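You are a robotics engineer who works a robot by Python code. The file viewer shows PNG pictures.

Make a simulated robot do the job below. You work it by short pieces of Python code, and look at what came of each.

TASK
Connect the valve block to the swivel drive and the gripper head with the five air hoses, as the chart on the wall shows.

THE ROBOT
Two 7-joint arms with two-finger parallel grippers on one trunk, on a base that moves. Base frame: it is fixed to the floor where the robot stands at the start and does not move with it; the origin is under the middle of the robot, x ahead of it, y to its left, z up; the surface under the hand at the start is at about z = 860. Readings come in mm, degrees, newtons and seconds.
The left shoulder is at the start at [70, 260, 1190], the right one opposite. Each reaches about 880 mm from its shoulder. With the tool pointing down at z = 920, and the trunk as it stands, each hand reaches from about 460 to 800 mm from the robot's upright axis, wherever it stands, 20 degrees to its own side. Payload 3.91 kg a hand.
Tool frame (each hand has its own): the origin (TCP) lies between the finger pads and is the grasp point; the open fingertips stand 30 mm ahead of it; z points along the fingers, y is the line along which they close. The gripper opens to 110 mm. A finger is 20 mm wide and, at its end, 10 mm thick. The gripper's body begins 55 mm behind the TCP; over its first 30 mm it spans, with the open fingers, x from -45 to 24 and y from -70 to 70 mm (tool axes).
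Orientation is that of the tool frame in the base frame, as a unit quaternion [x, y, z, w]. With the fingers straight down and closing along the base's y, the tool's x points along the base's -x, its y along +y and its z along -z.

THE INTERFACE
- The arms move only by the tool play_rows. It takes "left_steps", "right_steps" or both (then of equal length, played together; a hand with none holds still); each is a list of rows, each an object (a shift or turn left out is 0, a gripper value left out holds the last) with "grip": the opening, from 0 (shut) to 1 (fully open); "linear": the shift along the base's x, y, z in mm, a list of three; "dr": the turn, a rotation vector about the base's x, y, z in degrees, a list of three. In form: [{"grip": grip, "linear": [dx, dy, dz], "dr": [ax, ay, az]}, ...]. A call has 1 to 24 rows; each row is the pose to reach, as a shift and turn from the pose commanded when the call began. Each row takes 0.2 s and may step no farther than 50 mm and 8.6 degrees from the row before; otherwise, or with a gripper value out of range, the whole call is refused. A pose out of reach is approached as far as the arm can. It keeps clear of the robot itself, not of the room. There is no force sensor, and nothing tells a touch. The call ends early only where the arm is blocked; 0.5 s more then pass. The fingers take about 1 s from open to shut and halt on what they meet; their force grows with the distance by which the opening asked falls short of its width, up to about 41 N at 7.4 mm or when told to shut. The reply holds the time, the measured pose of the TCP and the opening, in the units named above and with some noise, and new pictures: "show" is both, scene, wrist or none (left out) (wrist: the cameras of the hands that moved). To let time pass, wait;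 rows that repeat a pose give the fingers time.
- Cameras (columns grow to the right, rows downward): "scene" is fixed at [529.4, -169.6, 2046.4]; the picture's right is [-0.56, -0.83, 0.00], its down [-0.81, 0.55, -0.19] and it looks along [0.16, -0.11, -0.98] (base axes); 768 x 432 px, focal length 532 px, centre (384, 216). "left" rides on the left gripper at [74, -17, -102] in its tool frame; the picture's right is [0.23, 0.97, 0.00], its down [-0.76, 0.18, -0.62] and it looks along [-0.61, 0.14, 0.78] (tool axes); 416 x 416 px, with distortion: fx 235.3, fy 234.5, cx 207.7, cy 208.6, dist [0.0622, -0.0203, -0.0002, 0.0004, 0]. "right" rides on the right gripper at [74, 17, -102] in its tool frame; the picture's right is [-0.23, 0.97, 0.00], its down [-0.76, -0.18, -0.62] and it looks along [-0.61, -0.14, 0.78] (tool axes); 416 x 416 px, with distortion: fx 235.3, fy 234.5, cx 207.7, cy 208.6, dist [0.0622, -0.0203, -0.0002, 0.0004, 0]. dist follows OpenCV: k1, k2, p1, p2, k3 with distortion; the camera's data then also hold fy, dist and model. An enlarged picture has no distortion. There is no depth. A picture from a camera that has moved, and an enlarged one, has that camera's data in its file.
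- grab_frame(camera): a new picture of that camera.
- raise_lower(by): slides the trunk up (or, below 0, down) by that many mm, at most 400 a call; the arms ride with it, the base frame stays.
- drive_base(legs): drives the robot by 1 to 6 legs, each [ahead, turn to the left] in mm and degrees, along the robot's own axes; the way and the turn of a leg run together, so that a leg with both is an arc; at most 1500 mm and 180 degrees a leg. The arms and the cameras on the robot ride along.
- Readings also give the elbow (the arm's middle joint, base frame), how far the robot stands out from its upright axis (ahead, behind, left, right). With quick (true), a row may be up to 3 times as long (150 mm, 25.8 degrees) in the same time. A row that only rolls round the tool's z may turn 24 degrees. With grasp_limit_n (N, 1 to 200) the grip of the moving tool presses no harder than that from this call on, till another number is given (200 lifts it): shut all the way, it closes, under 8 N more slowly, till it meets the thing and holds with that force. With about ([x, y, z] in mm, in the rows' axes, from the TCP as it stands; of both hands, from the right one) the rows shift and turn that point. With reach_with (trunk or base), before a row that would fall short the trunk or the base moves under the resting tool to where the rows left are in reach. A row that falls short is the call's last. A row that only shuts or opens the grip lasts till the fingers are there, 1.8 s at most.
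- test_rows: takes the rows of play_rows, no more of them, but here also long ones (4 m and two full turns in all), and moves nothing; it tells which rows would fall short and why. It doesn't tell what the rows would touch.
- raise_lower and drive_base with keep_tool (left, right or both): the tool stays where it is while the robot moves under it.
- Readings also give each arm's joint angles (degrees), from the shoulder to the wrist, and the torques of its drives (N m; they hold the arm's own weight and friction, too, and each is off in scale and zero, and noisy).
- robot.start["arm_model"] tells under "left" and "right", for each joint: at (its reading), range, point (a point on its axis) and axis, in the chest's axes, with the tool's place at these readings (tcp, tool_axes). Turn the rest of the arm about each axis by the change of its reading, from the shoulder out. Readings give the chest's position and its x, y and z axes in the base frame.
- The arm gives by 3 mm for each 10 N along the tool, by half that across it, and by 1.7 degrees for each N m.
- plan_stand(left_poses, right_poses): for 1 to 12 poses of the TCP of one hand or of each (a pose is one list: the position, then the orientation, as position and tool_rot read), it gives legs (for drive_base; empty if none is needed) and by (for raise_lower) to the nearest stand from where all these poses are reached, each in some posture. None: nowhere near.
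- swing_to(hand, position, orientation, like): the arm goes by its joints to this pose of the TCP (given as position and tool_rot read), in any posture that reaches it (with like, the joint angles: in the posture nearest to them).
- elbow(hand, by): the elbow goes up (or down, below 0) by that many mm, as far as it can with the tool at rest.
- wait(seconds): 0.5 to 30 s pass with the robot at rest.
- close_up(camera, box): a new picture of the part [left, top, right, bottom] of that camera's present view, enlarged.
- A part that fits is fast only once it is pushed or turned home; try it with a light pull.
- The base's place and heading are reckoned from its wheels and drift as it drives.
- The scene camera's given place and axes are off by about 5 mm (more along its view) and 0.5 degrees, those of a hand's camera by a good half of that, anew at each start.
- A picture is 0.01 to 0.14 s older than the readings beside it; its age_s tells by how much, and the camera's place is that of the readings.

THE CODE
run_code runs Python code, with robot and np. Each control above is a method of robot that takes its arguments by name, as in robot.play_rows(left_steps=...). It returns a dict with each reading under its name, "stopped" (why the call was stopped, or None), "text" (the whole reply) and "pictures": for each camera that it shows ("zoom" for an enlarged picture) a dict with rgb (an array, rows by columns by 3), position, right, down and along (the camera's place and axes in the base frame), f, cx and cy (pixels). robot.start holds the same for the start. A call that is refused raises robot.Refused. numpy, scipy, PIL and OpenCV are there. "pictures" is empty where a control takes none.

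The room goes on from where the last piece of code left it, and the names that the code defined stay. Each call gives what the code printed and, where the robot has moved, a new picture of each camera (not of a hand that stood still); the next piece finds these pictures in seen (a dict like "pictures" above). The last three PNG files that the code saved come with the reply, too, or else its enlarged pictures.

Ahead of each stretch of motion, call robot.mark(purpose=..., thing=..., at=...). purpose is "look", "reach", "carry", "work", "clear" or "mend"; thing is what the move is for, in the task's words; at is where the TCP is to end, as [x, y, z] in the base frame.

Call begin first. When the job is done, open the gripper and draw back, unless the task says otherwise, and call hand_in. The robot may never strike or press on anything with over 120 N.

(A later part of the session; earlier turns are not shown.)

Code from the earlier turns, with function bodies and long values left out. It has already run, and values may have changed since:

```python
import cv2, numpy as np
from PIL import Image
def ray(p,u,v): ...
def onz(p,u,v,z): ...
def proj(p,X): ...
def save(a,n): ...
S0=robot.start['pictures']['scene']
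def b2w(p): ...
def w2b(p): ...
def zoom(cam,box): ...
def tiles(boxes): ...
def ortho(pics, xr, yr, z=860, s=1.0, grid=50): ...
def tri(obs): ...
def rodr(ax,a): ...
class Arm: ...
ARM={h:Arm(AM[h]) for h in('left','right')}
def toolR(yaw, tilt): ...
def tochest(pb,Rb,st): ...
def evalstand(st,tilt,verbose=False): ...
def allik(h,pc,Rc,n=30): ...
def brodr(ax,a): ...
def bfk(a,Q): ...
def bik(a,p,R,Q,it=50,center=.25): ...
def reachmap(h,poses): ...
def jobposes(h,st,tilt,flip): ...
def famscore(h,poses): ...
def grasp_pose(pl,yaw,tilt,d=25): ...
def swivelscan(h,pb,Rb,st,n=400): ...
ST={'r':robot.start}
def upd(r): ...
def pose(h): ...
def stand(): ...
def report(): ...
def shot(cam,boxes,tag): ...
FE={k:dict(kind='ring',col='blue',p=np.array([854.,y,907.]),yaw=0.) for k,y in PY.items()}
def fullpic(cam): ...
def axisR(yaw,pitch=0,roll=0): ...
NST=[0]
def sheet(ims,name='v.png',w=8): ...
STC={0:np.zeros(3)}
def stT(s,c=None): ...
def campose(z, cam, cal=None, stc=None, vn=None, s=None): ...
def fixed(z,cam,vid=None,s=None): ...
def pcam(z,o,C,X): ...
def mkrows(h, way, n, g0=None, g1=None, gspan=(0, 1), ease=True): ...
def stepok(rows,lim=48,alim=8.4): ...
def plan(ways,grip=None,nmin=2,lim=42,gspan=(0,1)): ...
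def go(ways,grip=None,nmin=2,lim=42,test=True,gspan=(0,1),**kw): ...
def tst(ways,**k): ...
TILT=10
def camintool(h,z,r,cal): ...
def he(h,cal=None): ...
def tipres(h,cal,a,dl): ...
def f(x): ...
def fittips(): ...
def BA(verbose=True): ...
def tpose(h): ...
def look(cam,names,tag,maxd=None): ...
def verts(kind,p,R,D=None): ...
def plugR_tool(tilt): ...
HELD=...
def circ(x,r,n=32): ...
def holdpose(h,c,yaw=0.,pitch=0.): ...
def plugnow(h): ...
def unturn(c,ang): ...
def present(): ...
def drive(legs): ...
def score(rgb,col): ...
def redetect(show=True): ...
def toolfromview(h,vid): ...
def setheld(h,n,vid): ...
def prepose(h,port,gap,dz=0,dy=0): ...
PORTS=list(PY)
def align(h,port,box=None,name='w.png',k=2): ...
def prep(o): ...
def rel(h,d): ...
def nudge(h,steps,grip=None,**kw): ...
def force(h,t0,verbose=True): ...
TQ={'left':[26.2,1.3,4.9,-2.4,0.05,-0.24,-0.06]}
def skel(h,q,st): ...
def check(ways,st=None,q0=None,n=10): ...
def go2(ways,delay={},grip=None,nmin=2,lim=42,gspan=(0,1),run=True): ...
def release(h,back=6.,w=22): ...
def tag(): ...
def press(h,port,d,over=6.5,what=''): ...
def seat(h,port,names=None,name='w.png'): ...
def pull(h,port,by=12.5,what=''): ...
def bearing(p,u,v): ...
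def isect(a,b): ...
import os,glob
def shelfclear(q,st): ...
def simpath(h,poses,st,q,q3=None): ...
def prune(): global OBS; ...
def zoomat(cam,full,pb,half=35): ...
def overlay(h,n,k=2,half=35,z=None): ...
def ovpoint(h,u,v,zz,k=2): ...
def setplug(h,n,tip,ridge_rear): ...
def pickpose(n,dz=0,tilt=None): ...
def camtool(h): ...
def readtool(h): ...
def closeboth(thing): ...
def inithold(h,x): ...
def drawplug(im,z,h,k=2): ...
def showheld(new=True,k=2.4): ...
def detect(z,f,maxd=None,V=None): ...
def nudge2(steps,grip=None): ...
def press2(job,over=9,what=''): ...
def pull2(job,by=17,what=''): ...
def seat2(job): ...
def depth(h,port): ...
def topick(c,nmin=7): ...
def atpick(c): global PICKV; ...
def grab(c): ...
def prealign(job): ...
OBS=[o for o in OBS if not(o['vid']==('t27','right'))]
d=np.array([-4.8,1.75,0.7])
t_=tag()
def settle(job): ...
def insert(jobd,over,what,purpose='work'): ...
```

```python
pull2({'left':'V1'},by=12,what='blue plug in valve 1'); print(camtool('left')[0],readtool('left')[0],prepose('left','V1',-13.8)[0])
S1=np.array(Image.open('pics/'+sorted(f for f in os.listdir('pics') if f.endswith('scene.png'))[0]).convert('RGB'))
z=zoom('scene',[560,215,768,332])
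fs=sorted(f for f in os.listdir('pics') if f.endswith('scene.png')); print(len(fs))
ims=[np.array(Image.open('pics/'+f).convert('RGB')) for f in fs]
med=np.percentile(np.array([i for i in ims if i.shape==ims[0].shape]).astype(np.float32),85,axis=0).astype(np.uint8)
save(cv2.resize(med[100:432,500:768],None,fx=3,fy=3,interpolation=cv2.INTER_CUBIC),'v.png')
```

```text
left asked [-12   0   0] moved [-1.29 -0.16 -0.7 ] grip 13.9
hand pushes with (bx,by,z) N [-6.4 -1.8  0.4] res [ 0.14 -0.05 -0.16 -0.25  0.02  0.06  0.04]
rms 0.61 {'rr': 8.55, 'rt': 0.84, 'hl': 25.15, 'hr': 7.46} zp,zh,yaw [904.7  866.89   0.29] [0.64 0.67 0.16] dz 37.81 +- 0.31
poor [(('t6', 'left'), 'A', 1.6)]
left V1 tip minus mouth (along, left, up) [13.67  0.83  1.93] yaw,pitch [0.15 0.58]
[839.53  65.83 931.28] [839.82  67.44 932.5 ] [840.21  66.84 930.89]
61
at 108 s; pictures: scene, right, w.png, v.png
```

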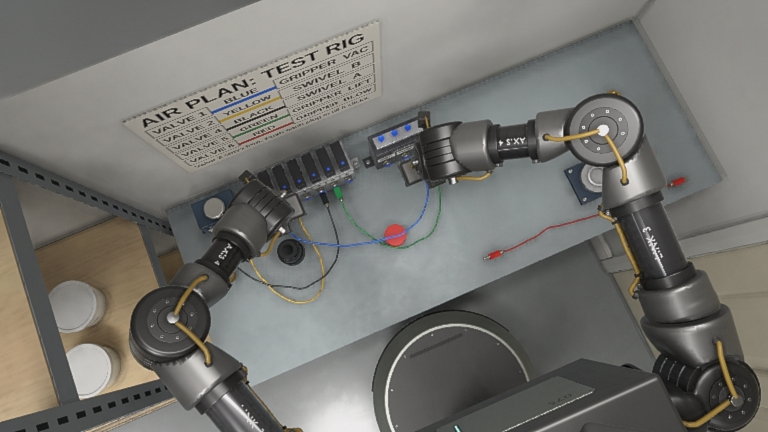

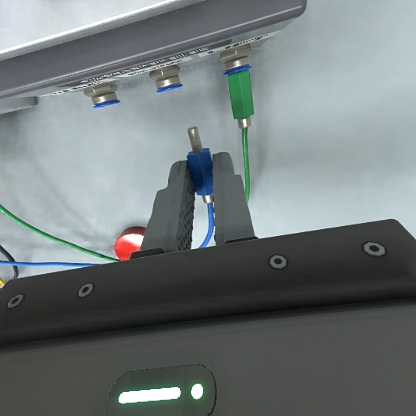

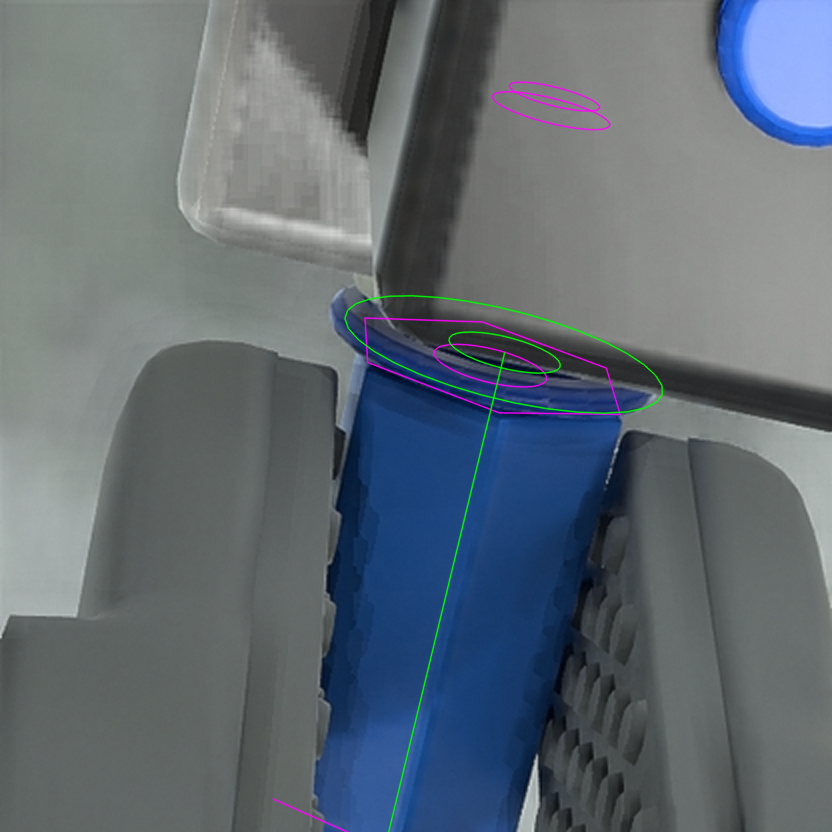

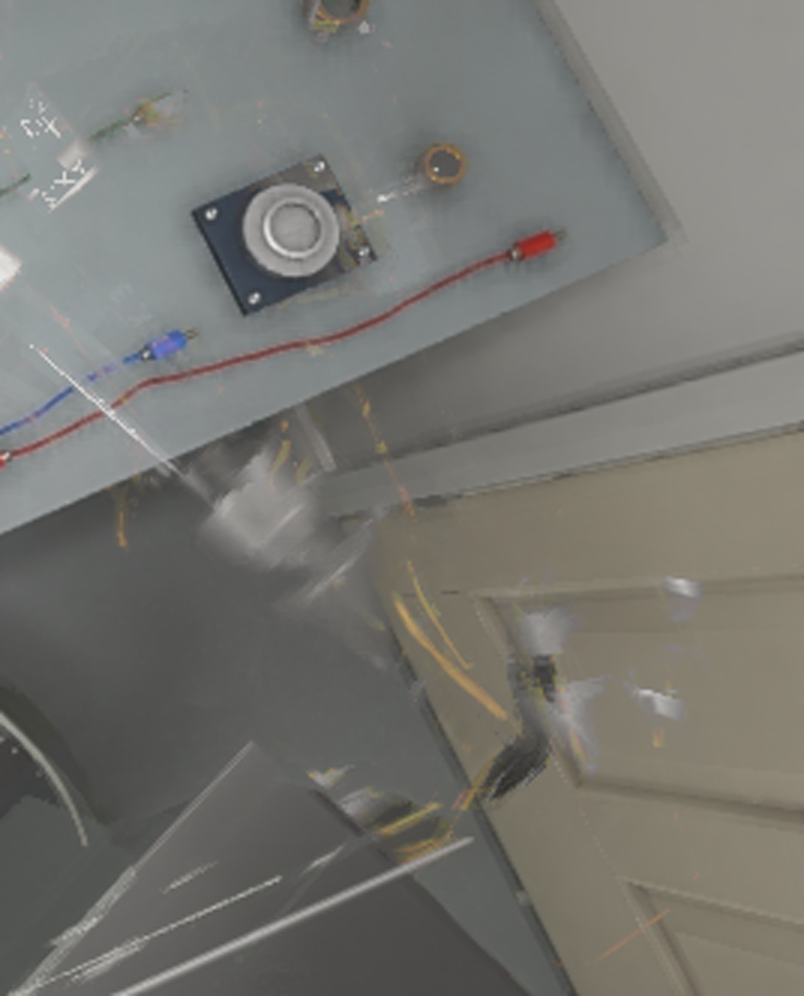

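```python
SF=fixed(S0,'scene')
print('door floor',[w2b(onz(SF,u,v,0)).round() for u,v in((633.3,320),(691,431.7),(604,263))],'bench corner',w2b(onz(SF,722.5,180,860)).round(),w2b(onz(SF,728,180,860)).round())
def rightclear(q,st,wall=-872):
    p,R,P,A=ARM['right'].fk(q,True); Rz=rodr((0,0,1),np.radians(st[2])); o=np.array([st[0],st[1],st[3]])
    a=A[3]; e1=np.cross(a,[1,0,0]); e1/=np.linalg.norm(e1); e2=np.cross(a,e1); t=np.linspace(0,6.28,24)
    ring=58*(np.cos(t)[:,None]*e1+np.sin(t)[:,None]*e2); E=np.vstack([P[3]+ring+70*a,P[3]+ring-70*a])@Rz.T+o
    return int(E[:,1].min()-wall),int(skel('right',q,st)[:-10,1].min()-52-wall)
s1=stand(); qL=np.array([92,5,-121,117,-71,-8,111.]); qR=np.array([94,37,-127,125,-69,-17,84.])
for hd in (-15,-20,-25,-30,-35):
    st=(s1[0],s1[1],hd,s1[3]); out=[]
    for h,n,q in(('left','redL',qL),('right','redR',qR)):
        for dz in (60,0):
            Q,err,mg=bik(ARM[h],*tochest(*pickpose(n,dz),st),q[None],it=40,center=.1)
            out.append((h[0],dz,Q[0].round().astype(int).tolist(),round(err[0]),round(mg[0]))+((rightclear(Q[0],st),) if h=='right' else ()))
    print(hd); [print('   ',o) for o in out]
```

```text
door floor [array([ 185., -909.,    0.]), array([-249., -913.,    0.]), array([ 419., -906.,   -0.])] bench corner [ 540. -887.  860.] [ 535. -899.  860.]
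-15
    ('l', 60, [99, -21, -114, 89, -71, 15, 123], 0, 2)
    ('l', 0, [90, -21, -116, 83, -73, 8, 118], 0, 2)
    ('r', 60, [100, 57, -119, 95, -74, -5, 25], 0, 10, (12, 30))
    ('r', 0, [89, 56, -114, 90, -69, -10, 22], 0, 15, (18, 32))
-20
    ('l', 60, [100, -15, -114, 95, -70, 13, 128], 0, 8)
    ('l', 0, [90, -16, -116, 89, -72, 7, 124], 0, 7)
    ('r', 60, [99, 49, -119, 90, -72, -3, 24], 0, 12, (20, 41))
    ('r', 0, [89, 48, -115, 85, -68, -8, 21], 0, 16, (27, 43))
-25
    ('l', 60, [100, -10, -115, 101, -69, 12, 133], 0, 13)
    ('l', 0, [91, -10, -117, 95, -71, 5, 129], 0, 13)
    ('r', 60, [98, 40, -119, 84, -71, -1, 22], 0, 13, (33, 54))
    ('r', 0, [89, 39, -115, 79, -68, -5, 19], 0, 16, (40, 57))
-30
    ('l', 60, [100, -5, -115, 106, -69, 10, 138], 0, 15)
    ('l', 0, [91, -5, -117, 101, -70, 3, 134], 0, 14)
    ('r', 60, [97, 32, -118, 77, -71, 2, 19], 0, 13, (48, 68))
    ('r', 0, [89, 31, -115, 72, -68, -3, 16], 0, 16, (56, 68))
-35
    ('l', 60, [100, 1, -116, 112, -68, 8, 143], 0, 16)
    ('l', 0, [91, 0, -118, 106, -70, 1, 139], 0, 14)
    ('r', 60, [96, 23, -118, 70, -70, 4, 16], 0, 14, (67, 68))
    ('r', 0, [88, 22, -115, 64, -68, 0, 12], 0, 16, (76, 68))
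at 108 s; pictures: none, as the robot has not moved
```

```python
robot.mark(purpose='clear',thing='blue plug in valve 1',at=ST['r']['left_position'])
r=release('left',3.5,22); FE['V1']['gone']=True
t_=tag(); look('right',[n for n in present() if n in PORTS],t_); BA(False)
ways={'right':[prepose('right','VAC',13,22,-14),prepose('right','VAC',5)]}
robot.mark(purpose='carry',thing='blue air hose to gripper port VAC',at=b2w(ways['right'][-1][0]).tolist())
r=go2(ways,nmin=6)
```

```text
asked [3.5 0.  0. ] moved [ 1.29  0.16 -1.8 ] grip 22.0 torques [23.52, -0.42, 5.97, -1.4, -0.14, -0.1, -0.09]
rms 0.61 {'rr': 8.55, 'rt': 0.84, 'hl': 25.15, 'hr': 7.46} zp,zh,yaw [904.72 866.89   0.28] [0.64 0.67 0.16] dz 37.82 +- 0.31
poor [(('t6', 'left'), 'A', 1.6)]
6 rows: every row is in reach
t 110.4 stand [ 225.6 -168.1   -0.4 1268. ]
left [840.1  65.  930.9] yaw,tilt,roll [0.7 9.9 0.1] grip 22.0 q [  98   24 -123   85  -56    1  -27] elbow [ 652.  219. 1300.]
right [ 821.  -194.8  934.6] yaw,tilt,roll [ 0.5 10.   0.1] grip 14.1 q [  97   -4 -121   74  -59    5  -11] elbow [ 674. -381. 1297.]
at 110 s; pictures: scene, right, left, 724_zoom.png, 725_zoom.png
```

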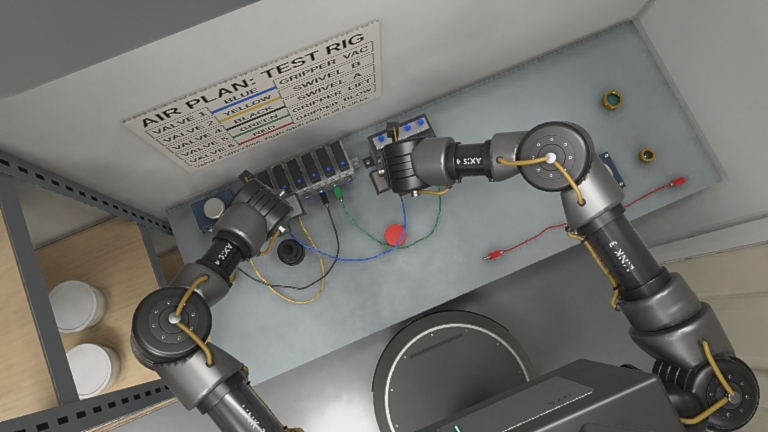

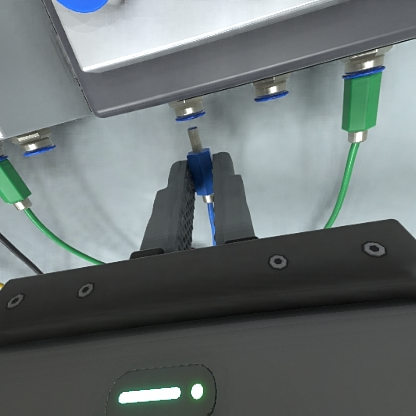

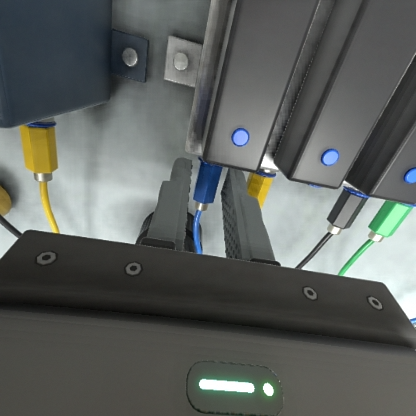

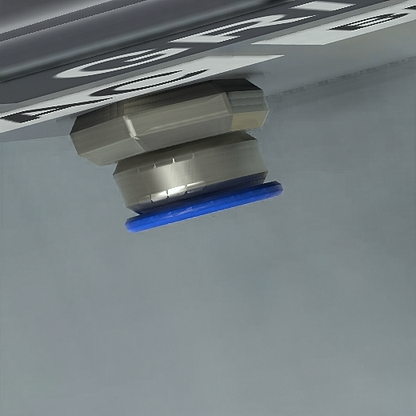

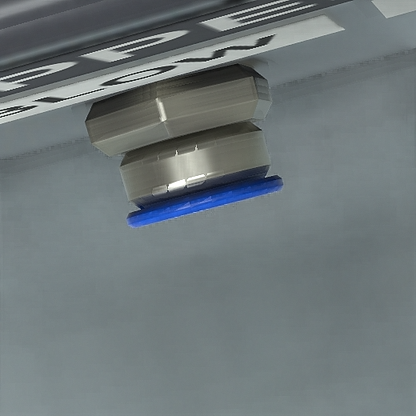

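```python
D=prealign({'right':'VAC'})
```

```text
rms 0.61 {'rr': 8.55, 'rt': 0.84, 'hl': 25.15, 'hr': 7.45} zp,zh,yaw [904.73 866.91   0.29] [0.64 0.67 0.16] dz 37.82 +- 0.3
poor [(('t6', 'left'), 'A', 1.6)]
right [ 821.34 -191.31  933.28] [ 821.19 -191.39  933.43] [ 821.85 -192.33  934.6 ]
right VAC tip minus mouth (along, left, up) [-5.09  0.42  1.91] yaw,pitch [ 0.09 -0.21]
at 110 s; pictures: v.png, w.png
```

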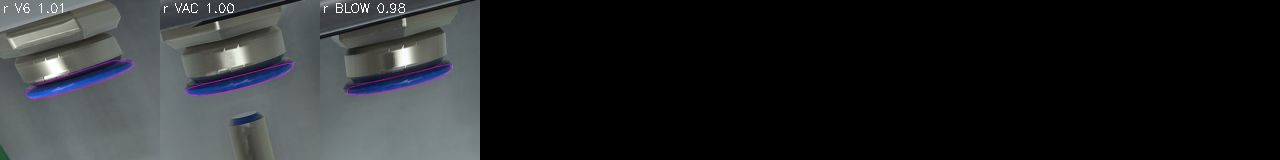

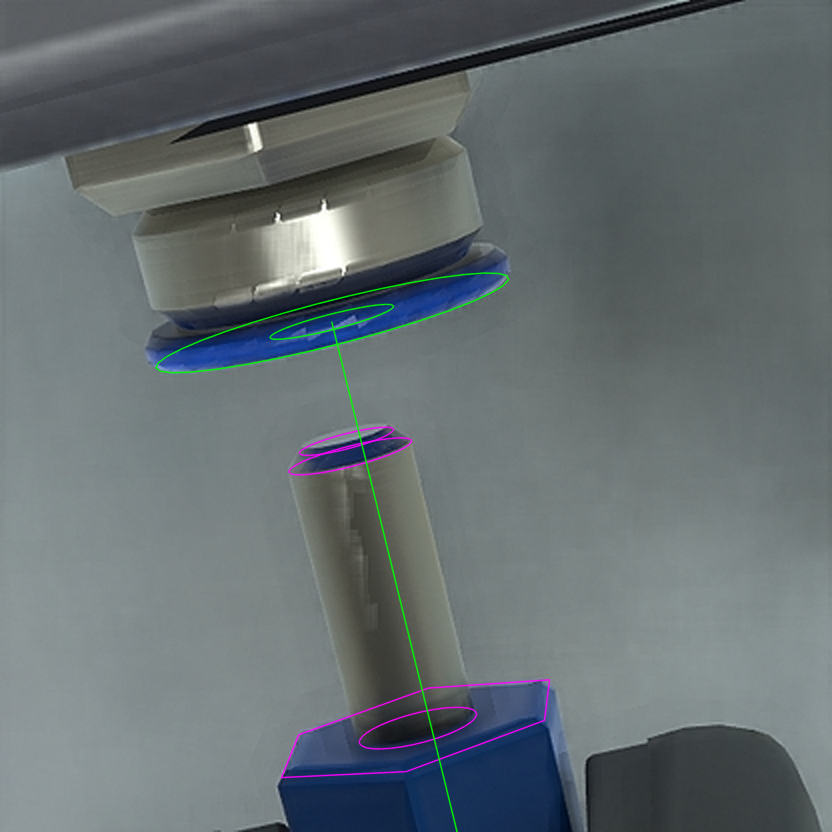

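```python
insert({'right':('VAC',np.array([-5.1,0.35,1.9]))},8.5,'blue air hose into gripper port VAC'); print(camtool('right')[0],readtool('right')[0],prepose('right','VAC',-13.8)[0])
```

```text
right asked [12.1  -0.29 -1.9 ] moved [ 8.1   1.82 -2.8 ] grip 14.1
hand pushes with (bx,by,z) N [ 3.9 -0.1 -0.7] res [-0.16 -0.31 -0.11 -0.6  -0.01  0.09  0.06]
rms 0.61 {'rr': 8.55, 'rt': 0.83, 'hl': 25.15, 'hr': 7.46} zp,zh,yaw [904.72 866.9    0.29] [0.64 0.67 0.16] dz 37.82 +- 0.3
poor [(('t6', 'left'), 'A', 1.6)]
right depth, left, up [ 3.82  0.   -0.49]
right asked [15.3  0.   0. ] moved [10.35 -0.28 -0.7 ] grip 14.1
hand pushes with (bx,by,z) N [14.5  0.9  0.9] res [ 0.02 -1.09 -0.42 -0.56 -0.04  0.05  0.03]
rms 0.61 {'rr': 8.55, 'rt': 0.83, 'hl': 25.15, 'hr': 7.45} zp,zh,yaw [904.73 866.92   0.29] [0.65 0.67 0.16] dz 37.82 +- 0.3
poor [(('t3', 'left'), 'blueL', 3.5), (('t6', 'left'), 'A', 1.6)]
right VAC tip minus mouth (along, left, up) [13.38 -0.32 -0.16] yaw,pitch [ 0.06 -1.2 ]
[ 839.52 -192.12  931.79] [ 840.44 -190.71  931.1 ] [ 840.22 -191.5   931.26]
at 113 s; pictures: scene, right, w.png
```

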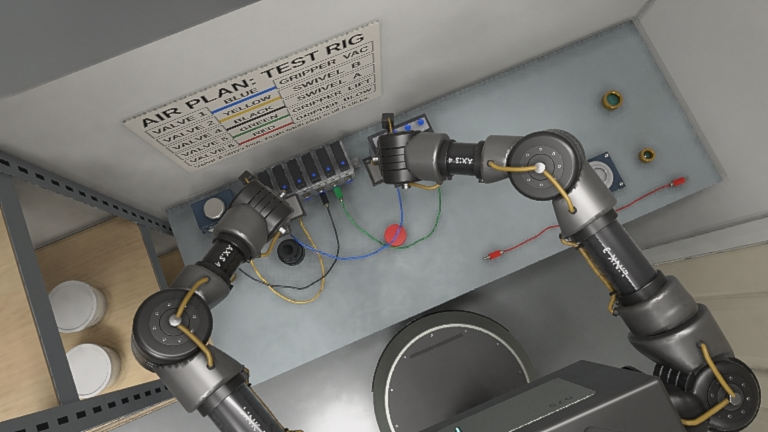

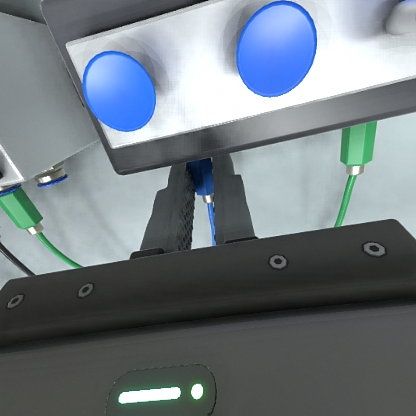

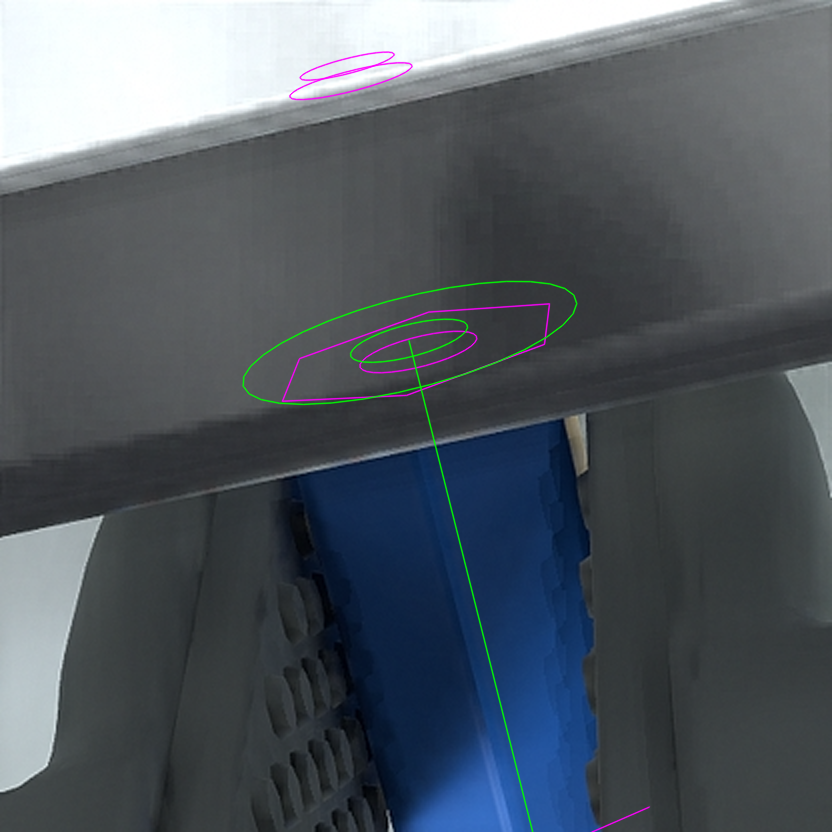

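```python
pull2({'right':'VAC'},by=12,what='blue plug in gripper port VAC')
TURN=-30
pl,Rl=tpose('left'); pr,Rr=tpose('right')
cl=unturn((590,-335,955),TURN); cr=unturn((580,-765,955),TURN); print(cl,cr)
ways={'left':[(pl+[-5,0,40],Rl),grasp_pose((790,25,975),22,TILT),grasp_pose((700,-65,968),72,TILT),grasp_pose(cl,88.5-TURN,TILT)],
      'right':[(pr+[-6,0,40],Rr),grasp_pose((815,-330,962),-28,TILT),grasp_pose(cr,-93-TURN,TILT)]}
check(ways); go2(ways,run=False)
print([int(shelfclear(q,stand())) for q in simpath('left',ways['left'],stand(),np.array(ST['r']['left_joint angles']))])
```

```text
right asked [-12   0   0] moved [-0.49 -0.1  -0.5 ] grip 14.1
hand pushes with (bx,by,z) N [-5.5 -1.9  3.2] res [-0.05 -0.41 -0.19 -0.48 -0.01  0.07  0.12]
rms 0.61 {'rr': 8.55, 'rt': 0.83, 'hl': 25.15, 'hr': 7.46} zp,zh,yaw [904.73 866.92   0.28] [0.65 0.67 0.16] dz 37.81 +- 0.3
poor [(('t3', 'left'), 'blueL', 3.5), (('t6', 'left'), 'A', 1.6)]
right VAC tip minus mouth (along, left, up) [13.43  0.4  -0.99] yaw,pitch [0.12 0.02]
[ 626.34 -130.72  955.  ] [ 832.68 -508.11  955.  ]
left margins [21, 16, 13, 12, 12, 13, 14, 14, 15, 15] q [ 104.   -4. -114.  108.  -69.   14.  138.] elbow [ 664.   37. 1349.]
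right margins [19, 18, 16, 15, 14, 14, 14, 13, 13, 13] q [ 101.   30. -120.   81.  -71.    4.   24.] elbow [ 632. -595. 1322.]
arm-arm axis dist [191, 166, 158, 174, 195, 215, 242, 271, 300, 324]
shelf dist [124, 131, 156, 189, 225, 256, 277, 289, 296, 300] right most -594
19 rows: every row is in reach
[28, 55, 162, 222]
at 113 s; pictures: scene, left, w.png
```

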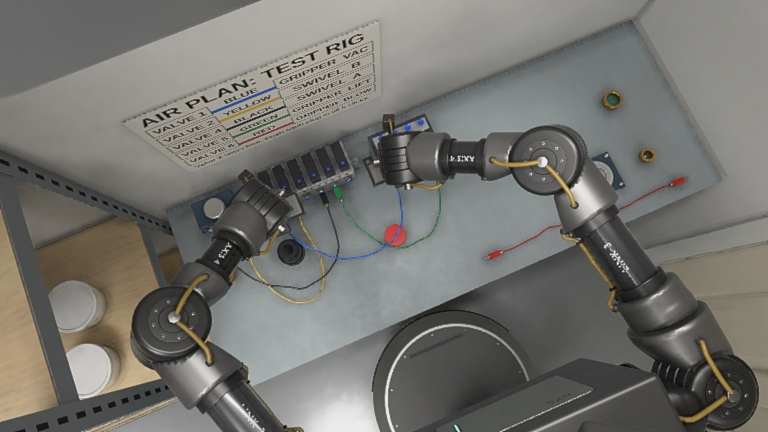

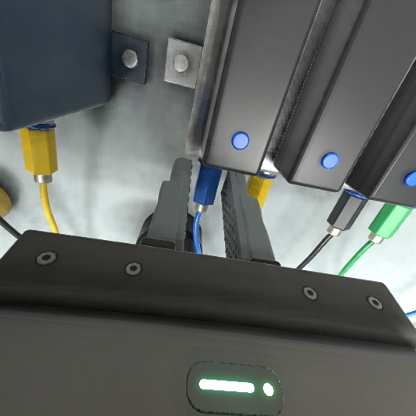

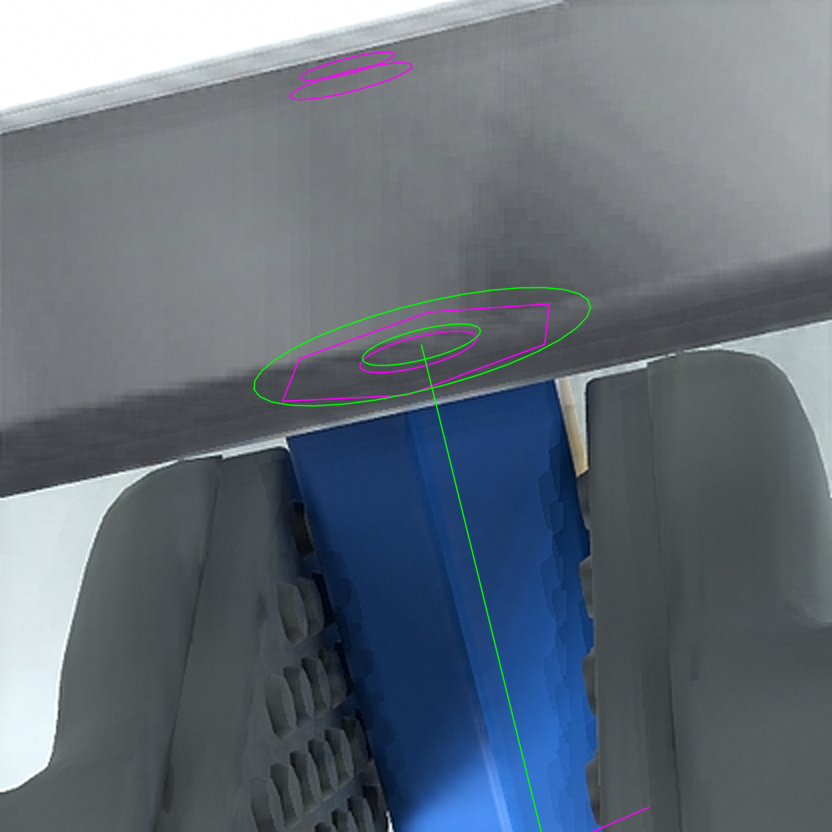

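```python
robot.mark(purpose='clear',thing='blue plug in gripper port VAC',at=b2w((833,-191,972)).tolist())
r=release('right',3.5,23); FE['VAC']['gone']=True
pl,Rl=tpose('left'); pr,Rr=tpose('right')
ways['left'][0]=(pl+[-5,0,40],Rl); ways['right'][0]=(pr+[-6,0,40],Rr)
robot.mark(purpose='reach',thing='red air hose plugs',at=b2w(pickpose('redL')[0]).tolist())
r=go2(ways,grip={'left':28,'right':28},gspan=(.4,1),nmin=19)
if r: r=drive([[0,TURN]])
```

```text
asked [3.5 0.  0. ] moved [-0.75 -1.37  1.4 ] grip 23.1 torques [22.91, 1.71, 4.54, -2.86, -0.09, 0.09, 0.19]
19 rows: every row is in reach
t 118.6 stand [ 225.6 -168.1   -0.3 1272.2]
left [ 626.8 -136.8  979.8] yaw,tilt,roll [118.3  10.3   0.3] grip 28.0 q [ 103   -3 -113  108  -70   13  137] elbow [ 668.   35. 1344.]
right [ 831.  -505.8  979.3] yaw,tilt,roll [-62.9   9.8  -0.2] grip 28.0 q [ 101   30 -120   81  -72    4   24] elbow [ 634. -601. 1321.]
t 120.6 stand [ 226.5 -166.1  -30.4 1273.1]
left [ 590.7 -342.1  979.2] yaw,tilt,roll [88.  10.2  0.4] grip 28.0 q [ 103   -3 -113  108  -70   13  137] elbow [ 712. -214. 1347.]
right [ 580.9 -763.1  979.3] yaw,tilt,roll [-93.3   9.9  -0.1] grip 28.0 q [ 101   30 -120   81  -72    4   24] elbow [ 363. -744. 1321.]
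at 121 s; pictures: scene, right, left
```

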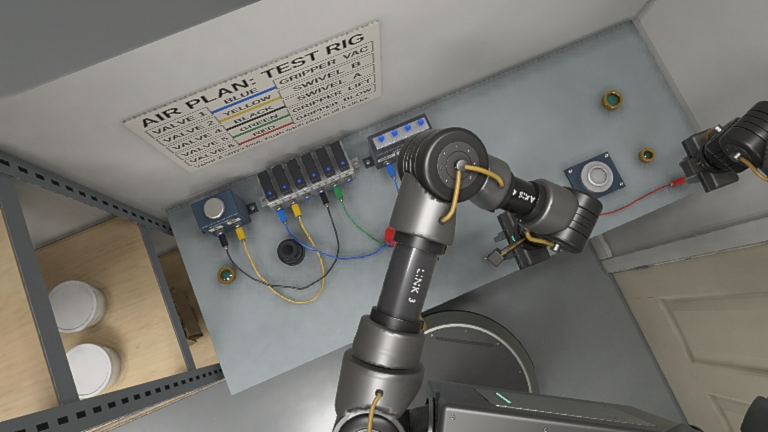

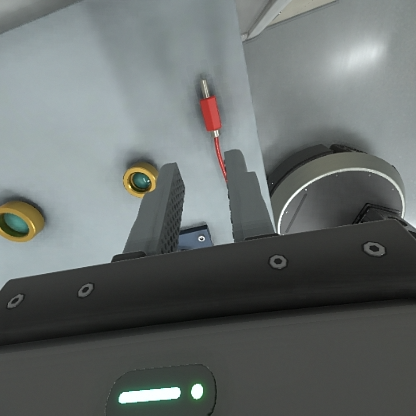

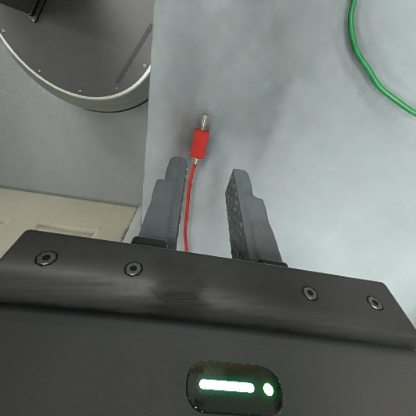

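```python
t_=tag(); ims=look('right',present(),t_)+look('left',present(),t_); sheet(ims); BA(False); print(STC[NST[0]])
for h in HELD: print(h,tpose(h)[0],camtool(h)[0],readtool(h)[0])
print(FE['redL'],FE['redR'],rightclear(np.array(ST['r']['right_joint angles']),stand()))
z=zoom('scene',[260,150,460,280]); save(z['rgb'],'w.png')
```

```text
rms 0.61 {'rr': 8.55, 'rt': 0.83, 'hl': 25.15, 'hr': 7.46} zp,zh,yaw [904.73 866.92   0.29] [0.65 0.67 0.16] dz 37.81 +- 0.3
poor [(('t3', 'left'), 'blueL', 3.5), (('t6', 'left'), 'A', 1.6)]
[-0.49  5.51  0.24]
left [ 592.19 -338.53  980.12] [ 592.16 -338.52  980.12] [ 591.2  -337.24  979.2 ]
right [ 584.9  -761.95  978.87] [ 584.93 -761.96  978.91] [ 583.16 -758.26  979.3 ]
{'kind': 'hex', 'col': 'red', 'p': array([ 587.37, -332.66,  866.95]), 'yaw': np.float64(89.1533171913064)} {'kind': 'hex', 'col': 'red', 'p': array([ 575.48, -788.41,  866.93]), 'yaw': np.float64(-91.70843294819481)} (55, 81)
at 121 s; pictures: v.png, w.png
```

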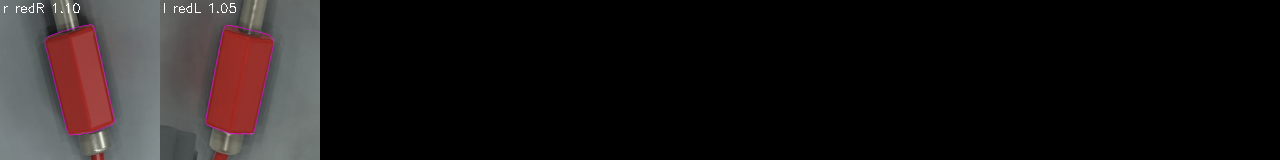

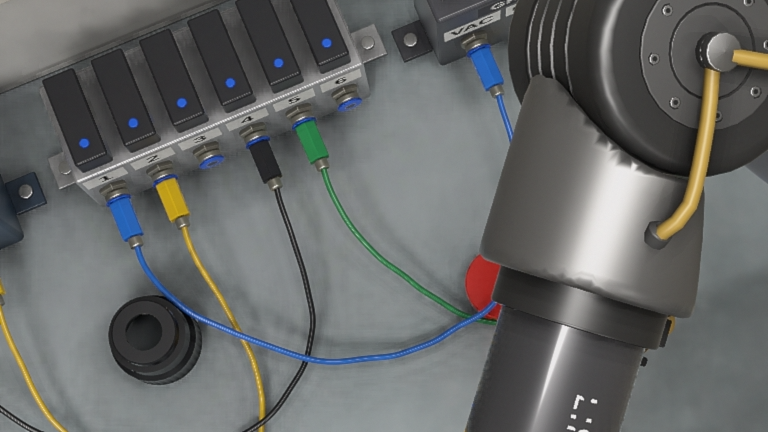

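```python
ways={h:[pickpose('red'+s_,35),pickpose('red'+s_,15),pickpose('red'+s_,-0.2)] for h,s_ in(('left','L'),('right','R'))}
robot.mark(purpose='reach',thing='red air hose plugs',at=b2w(ways['left'][-1][0]).tolist())
r=go2(ways,grip={'left':27,'right':27},nmin=6)
if r: atpick('red')
```

```text
6 rows: every row is in reach
t 122.5 stand [ 226.5 -166.1  -30.3 1273.5]
left [ 584.5 -344.1  892.9] yaw,tilt,roll [88.7  9.9  0. ] grip 27.0 q [  92   -6 -119  101  -68    4  135] elbow [ 708. -231. 1271.]
right [ 572.5 -783.7  893.5] yaw,tilt,roll [-91.7   9.9  -0.1] grip 27.0 q [  91   30 -121   74  -64    0   18] elbow [ 368. -747. 1266.]
rms 0.61 {'rr': 8.55, 'rt': 0.83, 'hl': 25.15, 'hr': 7.47} zp,zh,yaw [904.72 866.86   0.3 ] [0.65 0.67 0.16] dz 37.86 +- 0.3
poor [(('t6', 'left'), 'A', 1.6)]
left [ 586.32 -339.47  893.06] [ 585.6  -338.82  892.76] [ 585.82 -339.8   892.9 ] plug in tool [ 2.2   1.07 26.98] [0.99 0.   0.17]
right [ 575.6  -781.53  891.89] [ 575.5  -781.82  891.8 ] [ 575.13 -779.4   893.5 ] plug in tool [ 3.1  -0.26 25.96] [0.99 0.   0.17]
at 123 s; pictures: scene, right, left, v.png
```

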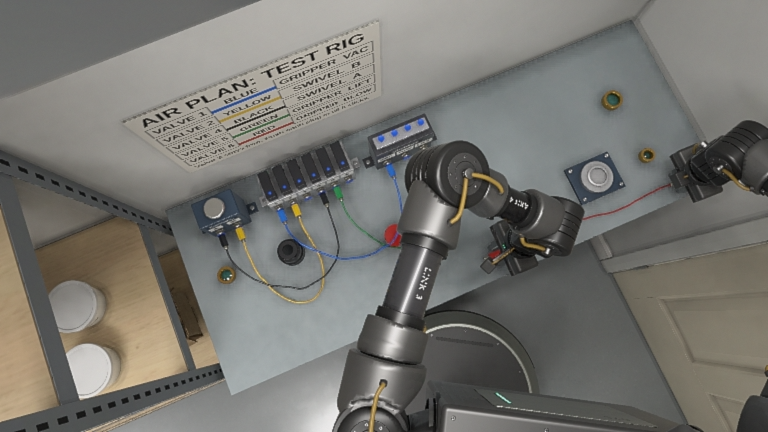

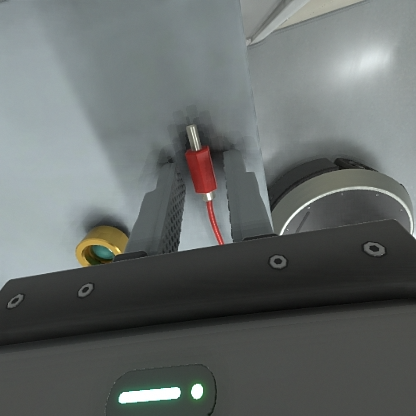

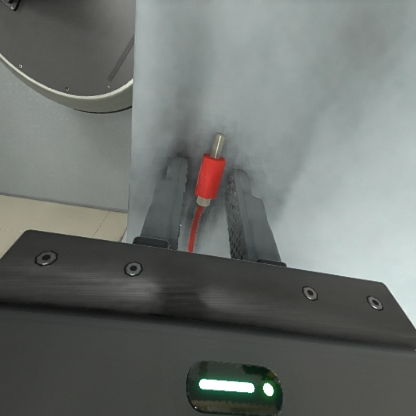

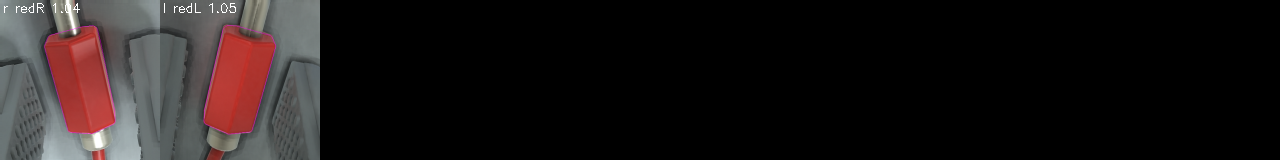

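```python
grab('red')
```

```text
t 123.3 stand [ 226.5 -166.1  -30.3 1273.5]
left [ 585.  -344.1  892.8] yaw,tilt,roll [88.7  9.9  0. ] grip 14.0 q [  92   -6 -119  101  -68    4  134] elbow [ 708. -225. 1272.]
right [ 572.5 -784.1  893.3] yaw,tilt,roll [-91.7   9.9  -0.1] grip 13.8 q [  91   30 -121   74  -64    0   18] elbow [ 368. -747. 1266.]
{'left': array([893.1, 892.6, 892.6, 892.5]), 'right': array([891.9, 893.2, 891.5, 893. ])}
left [ 2.2  -0.2  26.62]
right [ 3.1   0.   26.48]
at 123 s; pictures: scene, right, left, w.png
```

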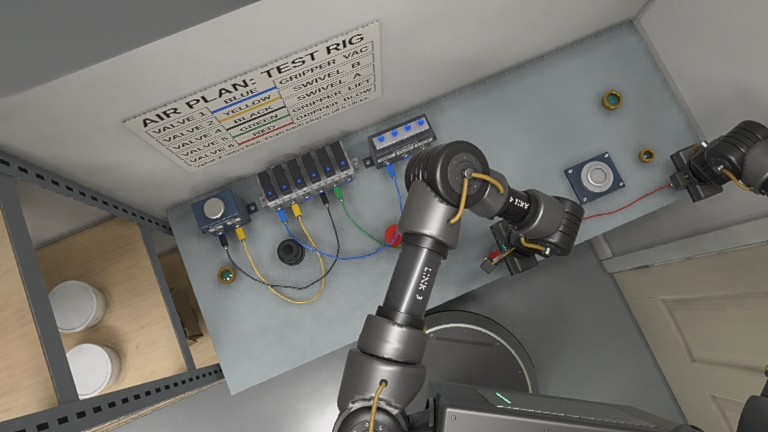

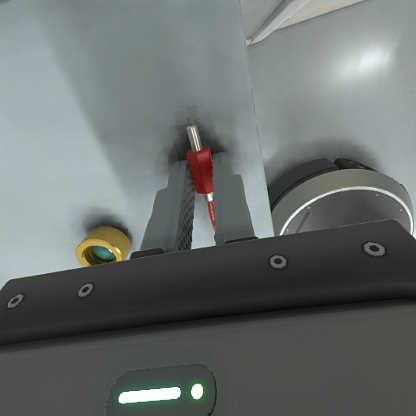

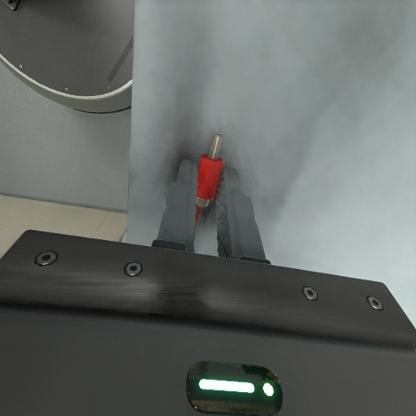

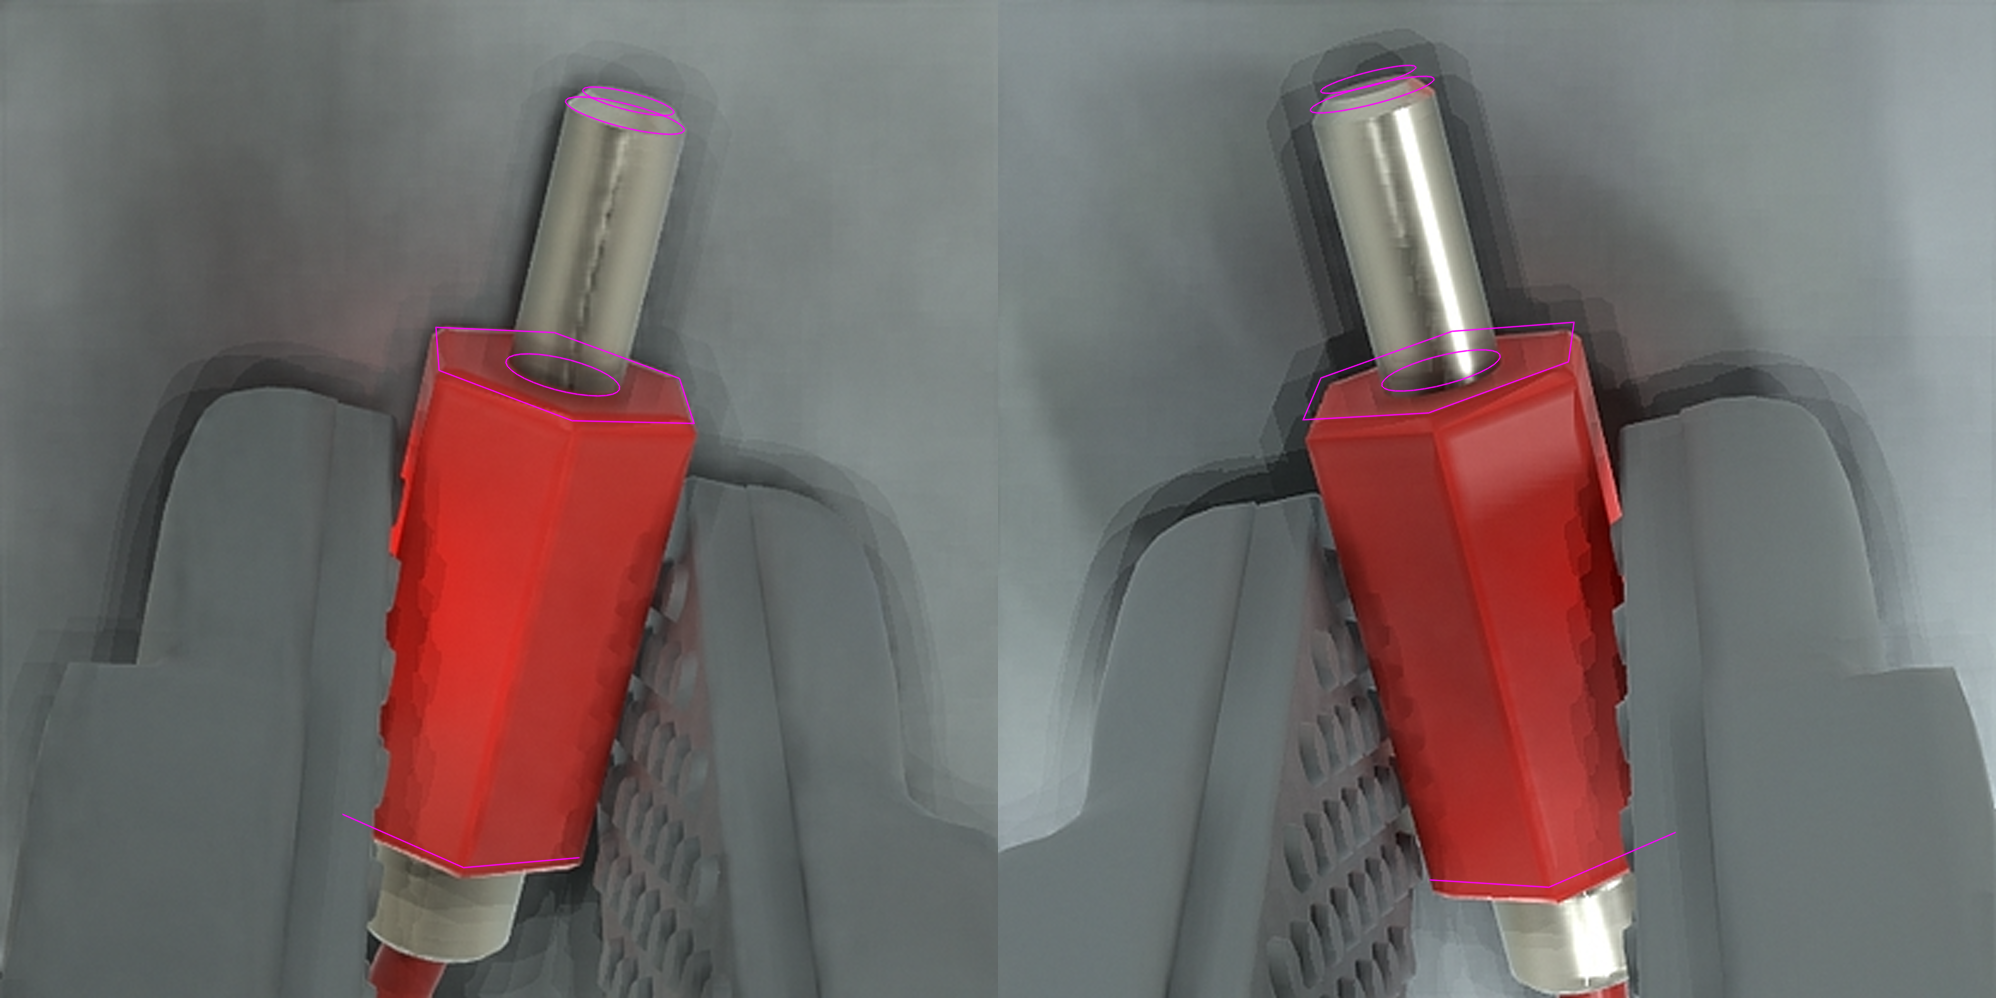

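```python
HELD['right']['c']=HELD['right']['c']-0.5*HELD['right']['R'][:,0]+[0,0.05,0]
TURN=28
l0=plugnow('left')[0]; r0=plugnow('right')[0]
cl=unturn((775,-97,985),TURN); cr=unturn((772,-340,985),TURN); print(cl,cr)
ways={'left':[holdpose('left',l0+[3,-5,40],82),holdpose('left',(660,-350,970),28),holdpose('left',cl,-TURN)],
      'right':[holdpose('right',r0+[0,12,40],-88),holdpose('right',(592,-680,970),-58),holdpose('right',cr,-TURN)]}
check(ways)
robot.mark(purpose='carry',thing='red air hose to valve 6 and gripper port BLOW',at=b2w(prepose('left','V6',5)[0]).tolist())
r=go2(ways,nmin=17)
if r: r=drive([[0,TURN]])
```

```text
[ 741.81 -361.8   985.  ] [ 625.08 -574.95  985.  ]
left margins [15, 15, 16, 17, 18, 19, 20, 20, 21, 21] q [ 107.    9. -118.  101.  -63.    2.    2.] elbow [ 750. -132. 1372.]
right margins [17, 15, 14, 14, 14, 15, 16, 16, 17, 18] q [ 105.   20. -115.  104.  -66.   -1.  -10.] elbow [ 412. -693. 1355.]
arm-arm axis dist [333, 317, 294, 268, 242, 220, 202, 188, 178, 172]
shelf dist [364, 364, 364, 364, 364, 364, 364, 364, 364, 364] right most -808
18 rows: every row is in reach
t 127.4 stand [ 226.5 -166.1  -30.3 1273.2]
left [ 736.4 -360.2 1008.9] yaw,tilt,roll [-28.2  10.1  -0.2] grip 14.0 q [ 112    7 -127  103  -54    5    5] elbow [ 740. -146. 1399.]
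right [ 617.7 -575.3 1011.8] yaw,tilt,roll [-28.4  10.2   0.3] grip 13.8 q [ 106   20 -116  105  -65   -1   -8] elbow [ 414. -699. 1358.]
t 129.3 stand [ 226.9 -170.3   -1.7 1272.9]
left [ 765.5  -97.5 1010. ] yaw,tilt,roll [ 0.4 10.1  0. ] grip 14.0 q [ 112    7 -127  103  -54    5    6] elbow [ 663.   95. 1399.]
right [ 761.7 -342.9 1009.9] yaw,tilt,roll [-0.1 10.1  0.3] grip 13.8 q [ 106   20 -116  105  -65   -1   -8] elbow [ 641. -545. 1359.]
at 129 s; pictures: scene, right, left
```

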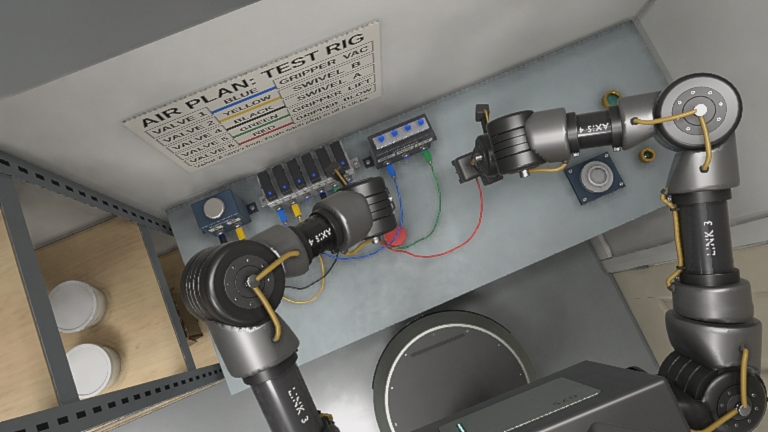

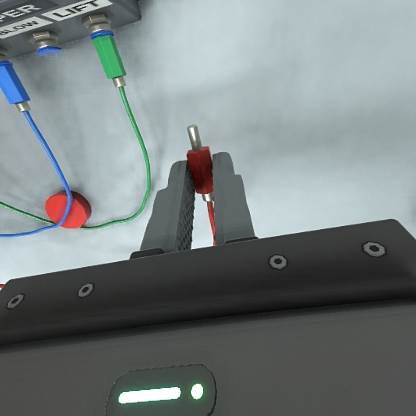

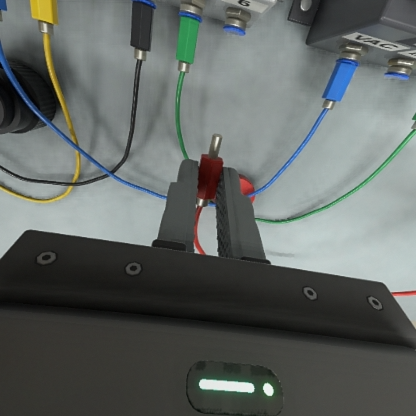

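```python
t_=tag(); ims=look('right',present(),t_)+look('left',present(),t_); sheet(ims); BA(False); print(STC[NST[0]])
for h in HELD: print(h,tpose(h)[0],camtool(h)[0],readtool(h)[0],plugnow(h)[0])
ways={'left':[prepose('left','V6',16,36,-2),prepose('left','V6',6)],'right':[holdpose('right',(800,-330,965)),holdpose('right',(808,-325,942))]}
w2={'left':ways['left']+[prepose('left','V6',-24)],'right':ways['right']}
check(w2); go2(w2,run=False)
```

```text
rms 0.61 {'rr': 8.55, 'rt': 0.83, 'hl': 25.15, 'hr': 7.46} zp,zh,yaw [904.77 866.92   0.28] [0.65 0.67 0.16] dz 37.84 +- 0.3
poor [(('t6', 'left'), 'A', 1.5)]
[0.8  2.95 0.05]
left [ 765.35  -94.8  1010.29] [ 765.6   -95.09 1010.97] [ 766.34  -94.52 1010.  ] [772.2  -94.47 984.47]
right [ 762.77 -339.78 1010.32] [ 762.53 -339.49 1010.36] [ 762.67 -339.95 1009.9 ] [ 769.94 -339.75  984.79]
left margins [24, 23, 22, 21, 20, 20, 20, 20, 19, 19] q [  92.    6. -113.   72.  -65.   -1.  -21.] elbow [ 684.   87. 1273.]
right margins [19, 18, 18, 18, 18, 18, 18, 18, 18, 18] q [  98.   16. -114.   91.  -66.   -2.  -17.] elbow [ 656. -521. 1312.]
arm-arm axis dist [172, 169, 167, 166, 166, 168, 171, 169, 170, 172]
shelf dist [253, 252, 252, 254, 255, 256, 256, 258, 262, 267] right most -543
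4 rows: every row is in reach
at 129 s; pictures: scene, v.png
```

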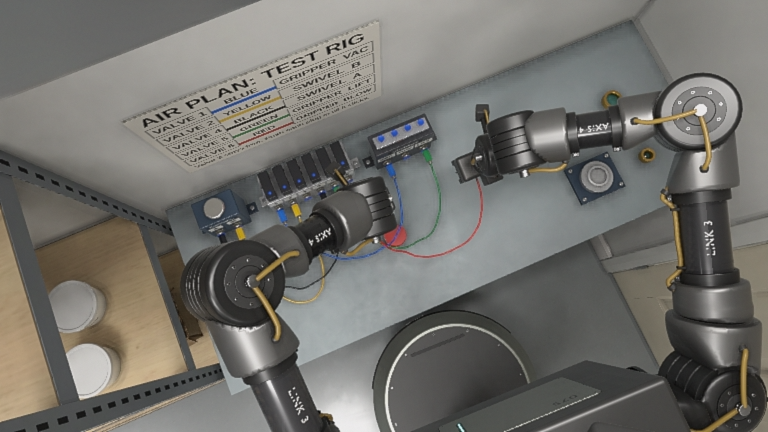

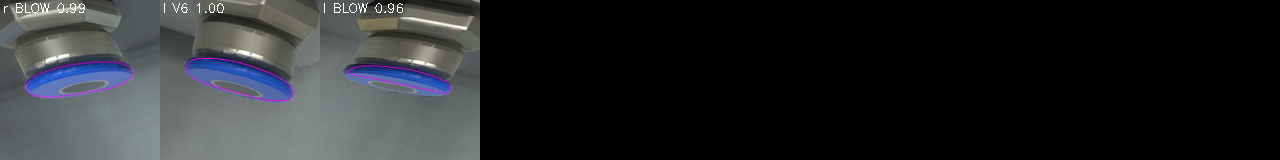

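```python
OBS=[o for o in OBS if not(o['vid']==(t_,'left') and o['n']=='BLOW')]
robot.mark(purpose='carry',thing='red air hose to valve 6',at=b2w(ways['left'][-1][0]).tolist())
r=go2(ways,nmin=7)
```

```text
7 rows: every row is in reach
t 131.8 stand [ 226.9 -170.3   -1.7 1275.9]
left [ 819.3 -100.1  931.2] yaw,tilt,roll [ 0.4 10.1  0. ] grip 14.0 q [ 100    4 -128   84  -52    3   -7] elbow [ 683.   78. 1321.]
right [ 800.8 -326.4  966.3] yaw,tilt,roll [-0.1 10.1  0.2] grip 13.8 q [ 100   15 -118   92  -62   -1  -15] elbow [ 655. -517. 1328.]
at 132 s; pictures: scene, right, left
```

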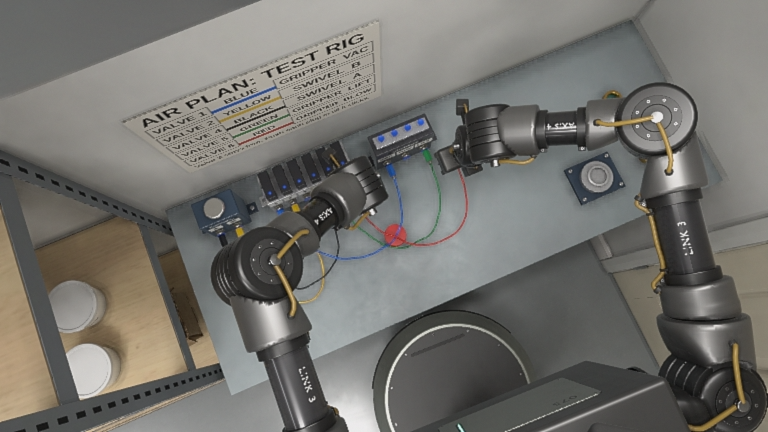

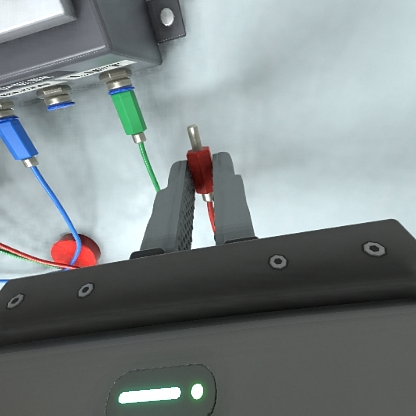

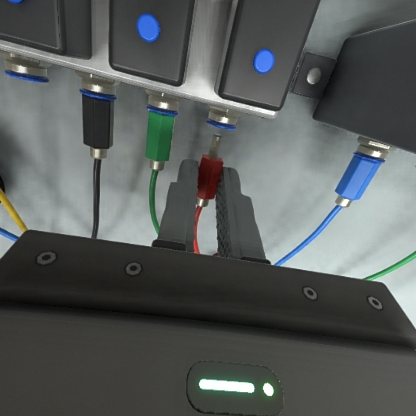

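```python
D=prealign({'left':'V6'})
```

```text
rms 0.61 {'rr': 8.55, 'rt': 0.83, 'hl': 25.14, 'hr': 7.46} zp,zh,yaw [904.8  866.96   0.28] [0.64 0.67 0.16] dz 37.84 +- 0.3
poor [(('t6', 'left'), 'A', 1.5)]
left [819.62 -97.88 930.45] [818.89 -98.09 930.93] [820.59 -96.72 931.2 ]
left V6 tip minus mouth (along, left, up) [-5.33  0.57 -0.14] yaw,pitch [0.13 0.09]
at 132 s; pictures: v.png, w.png
```

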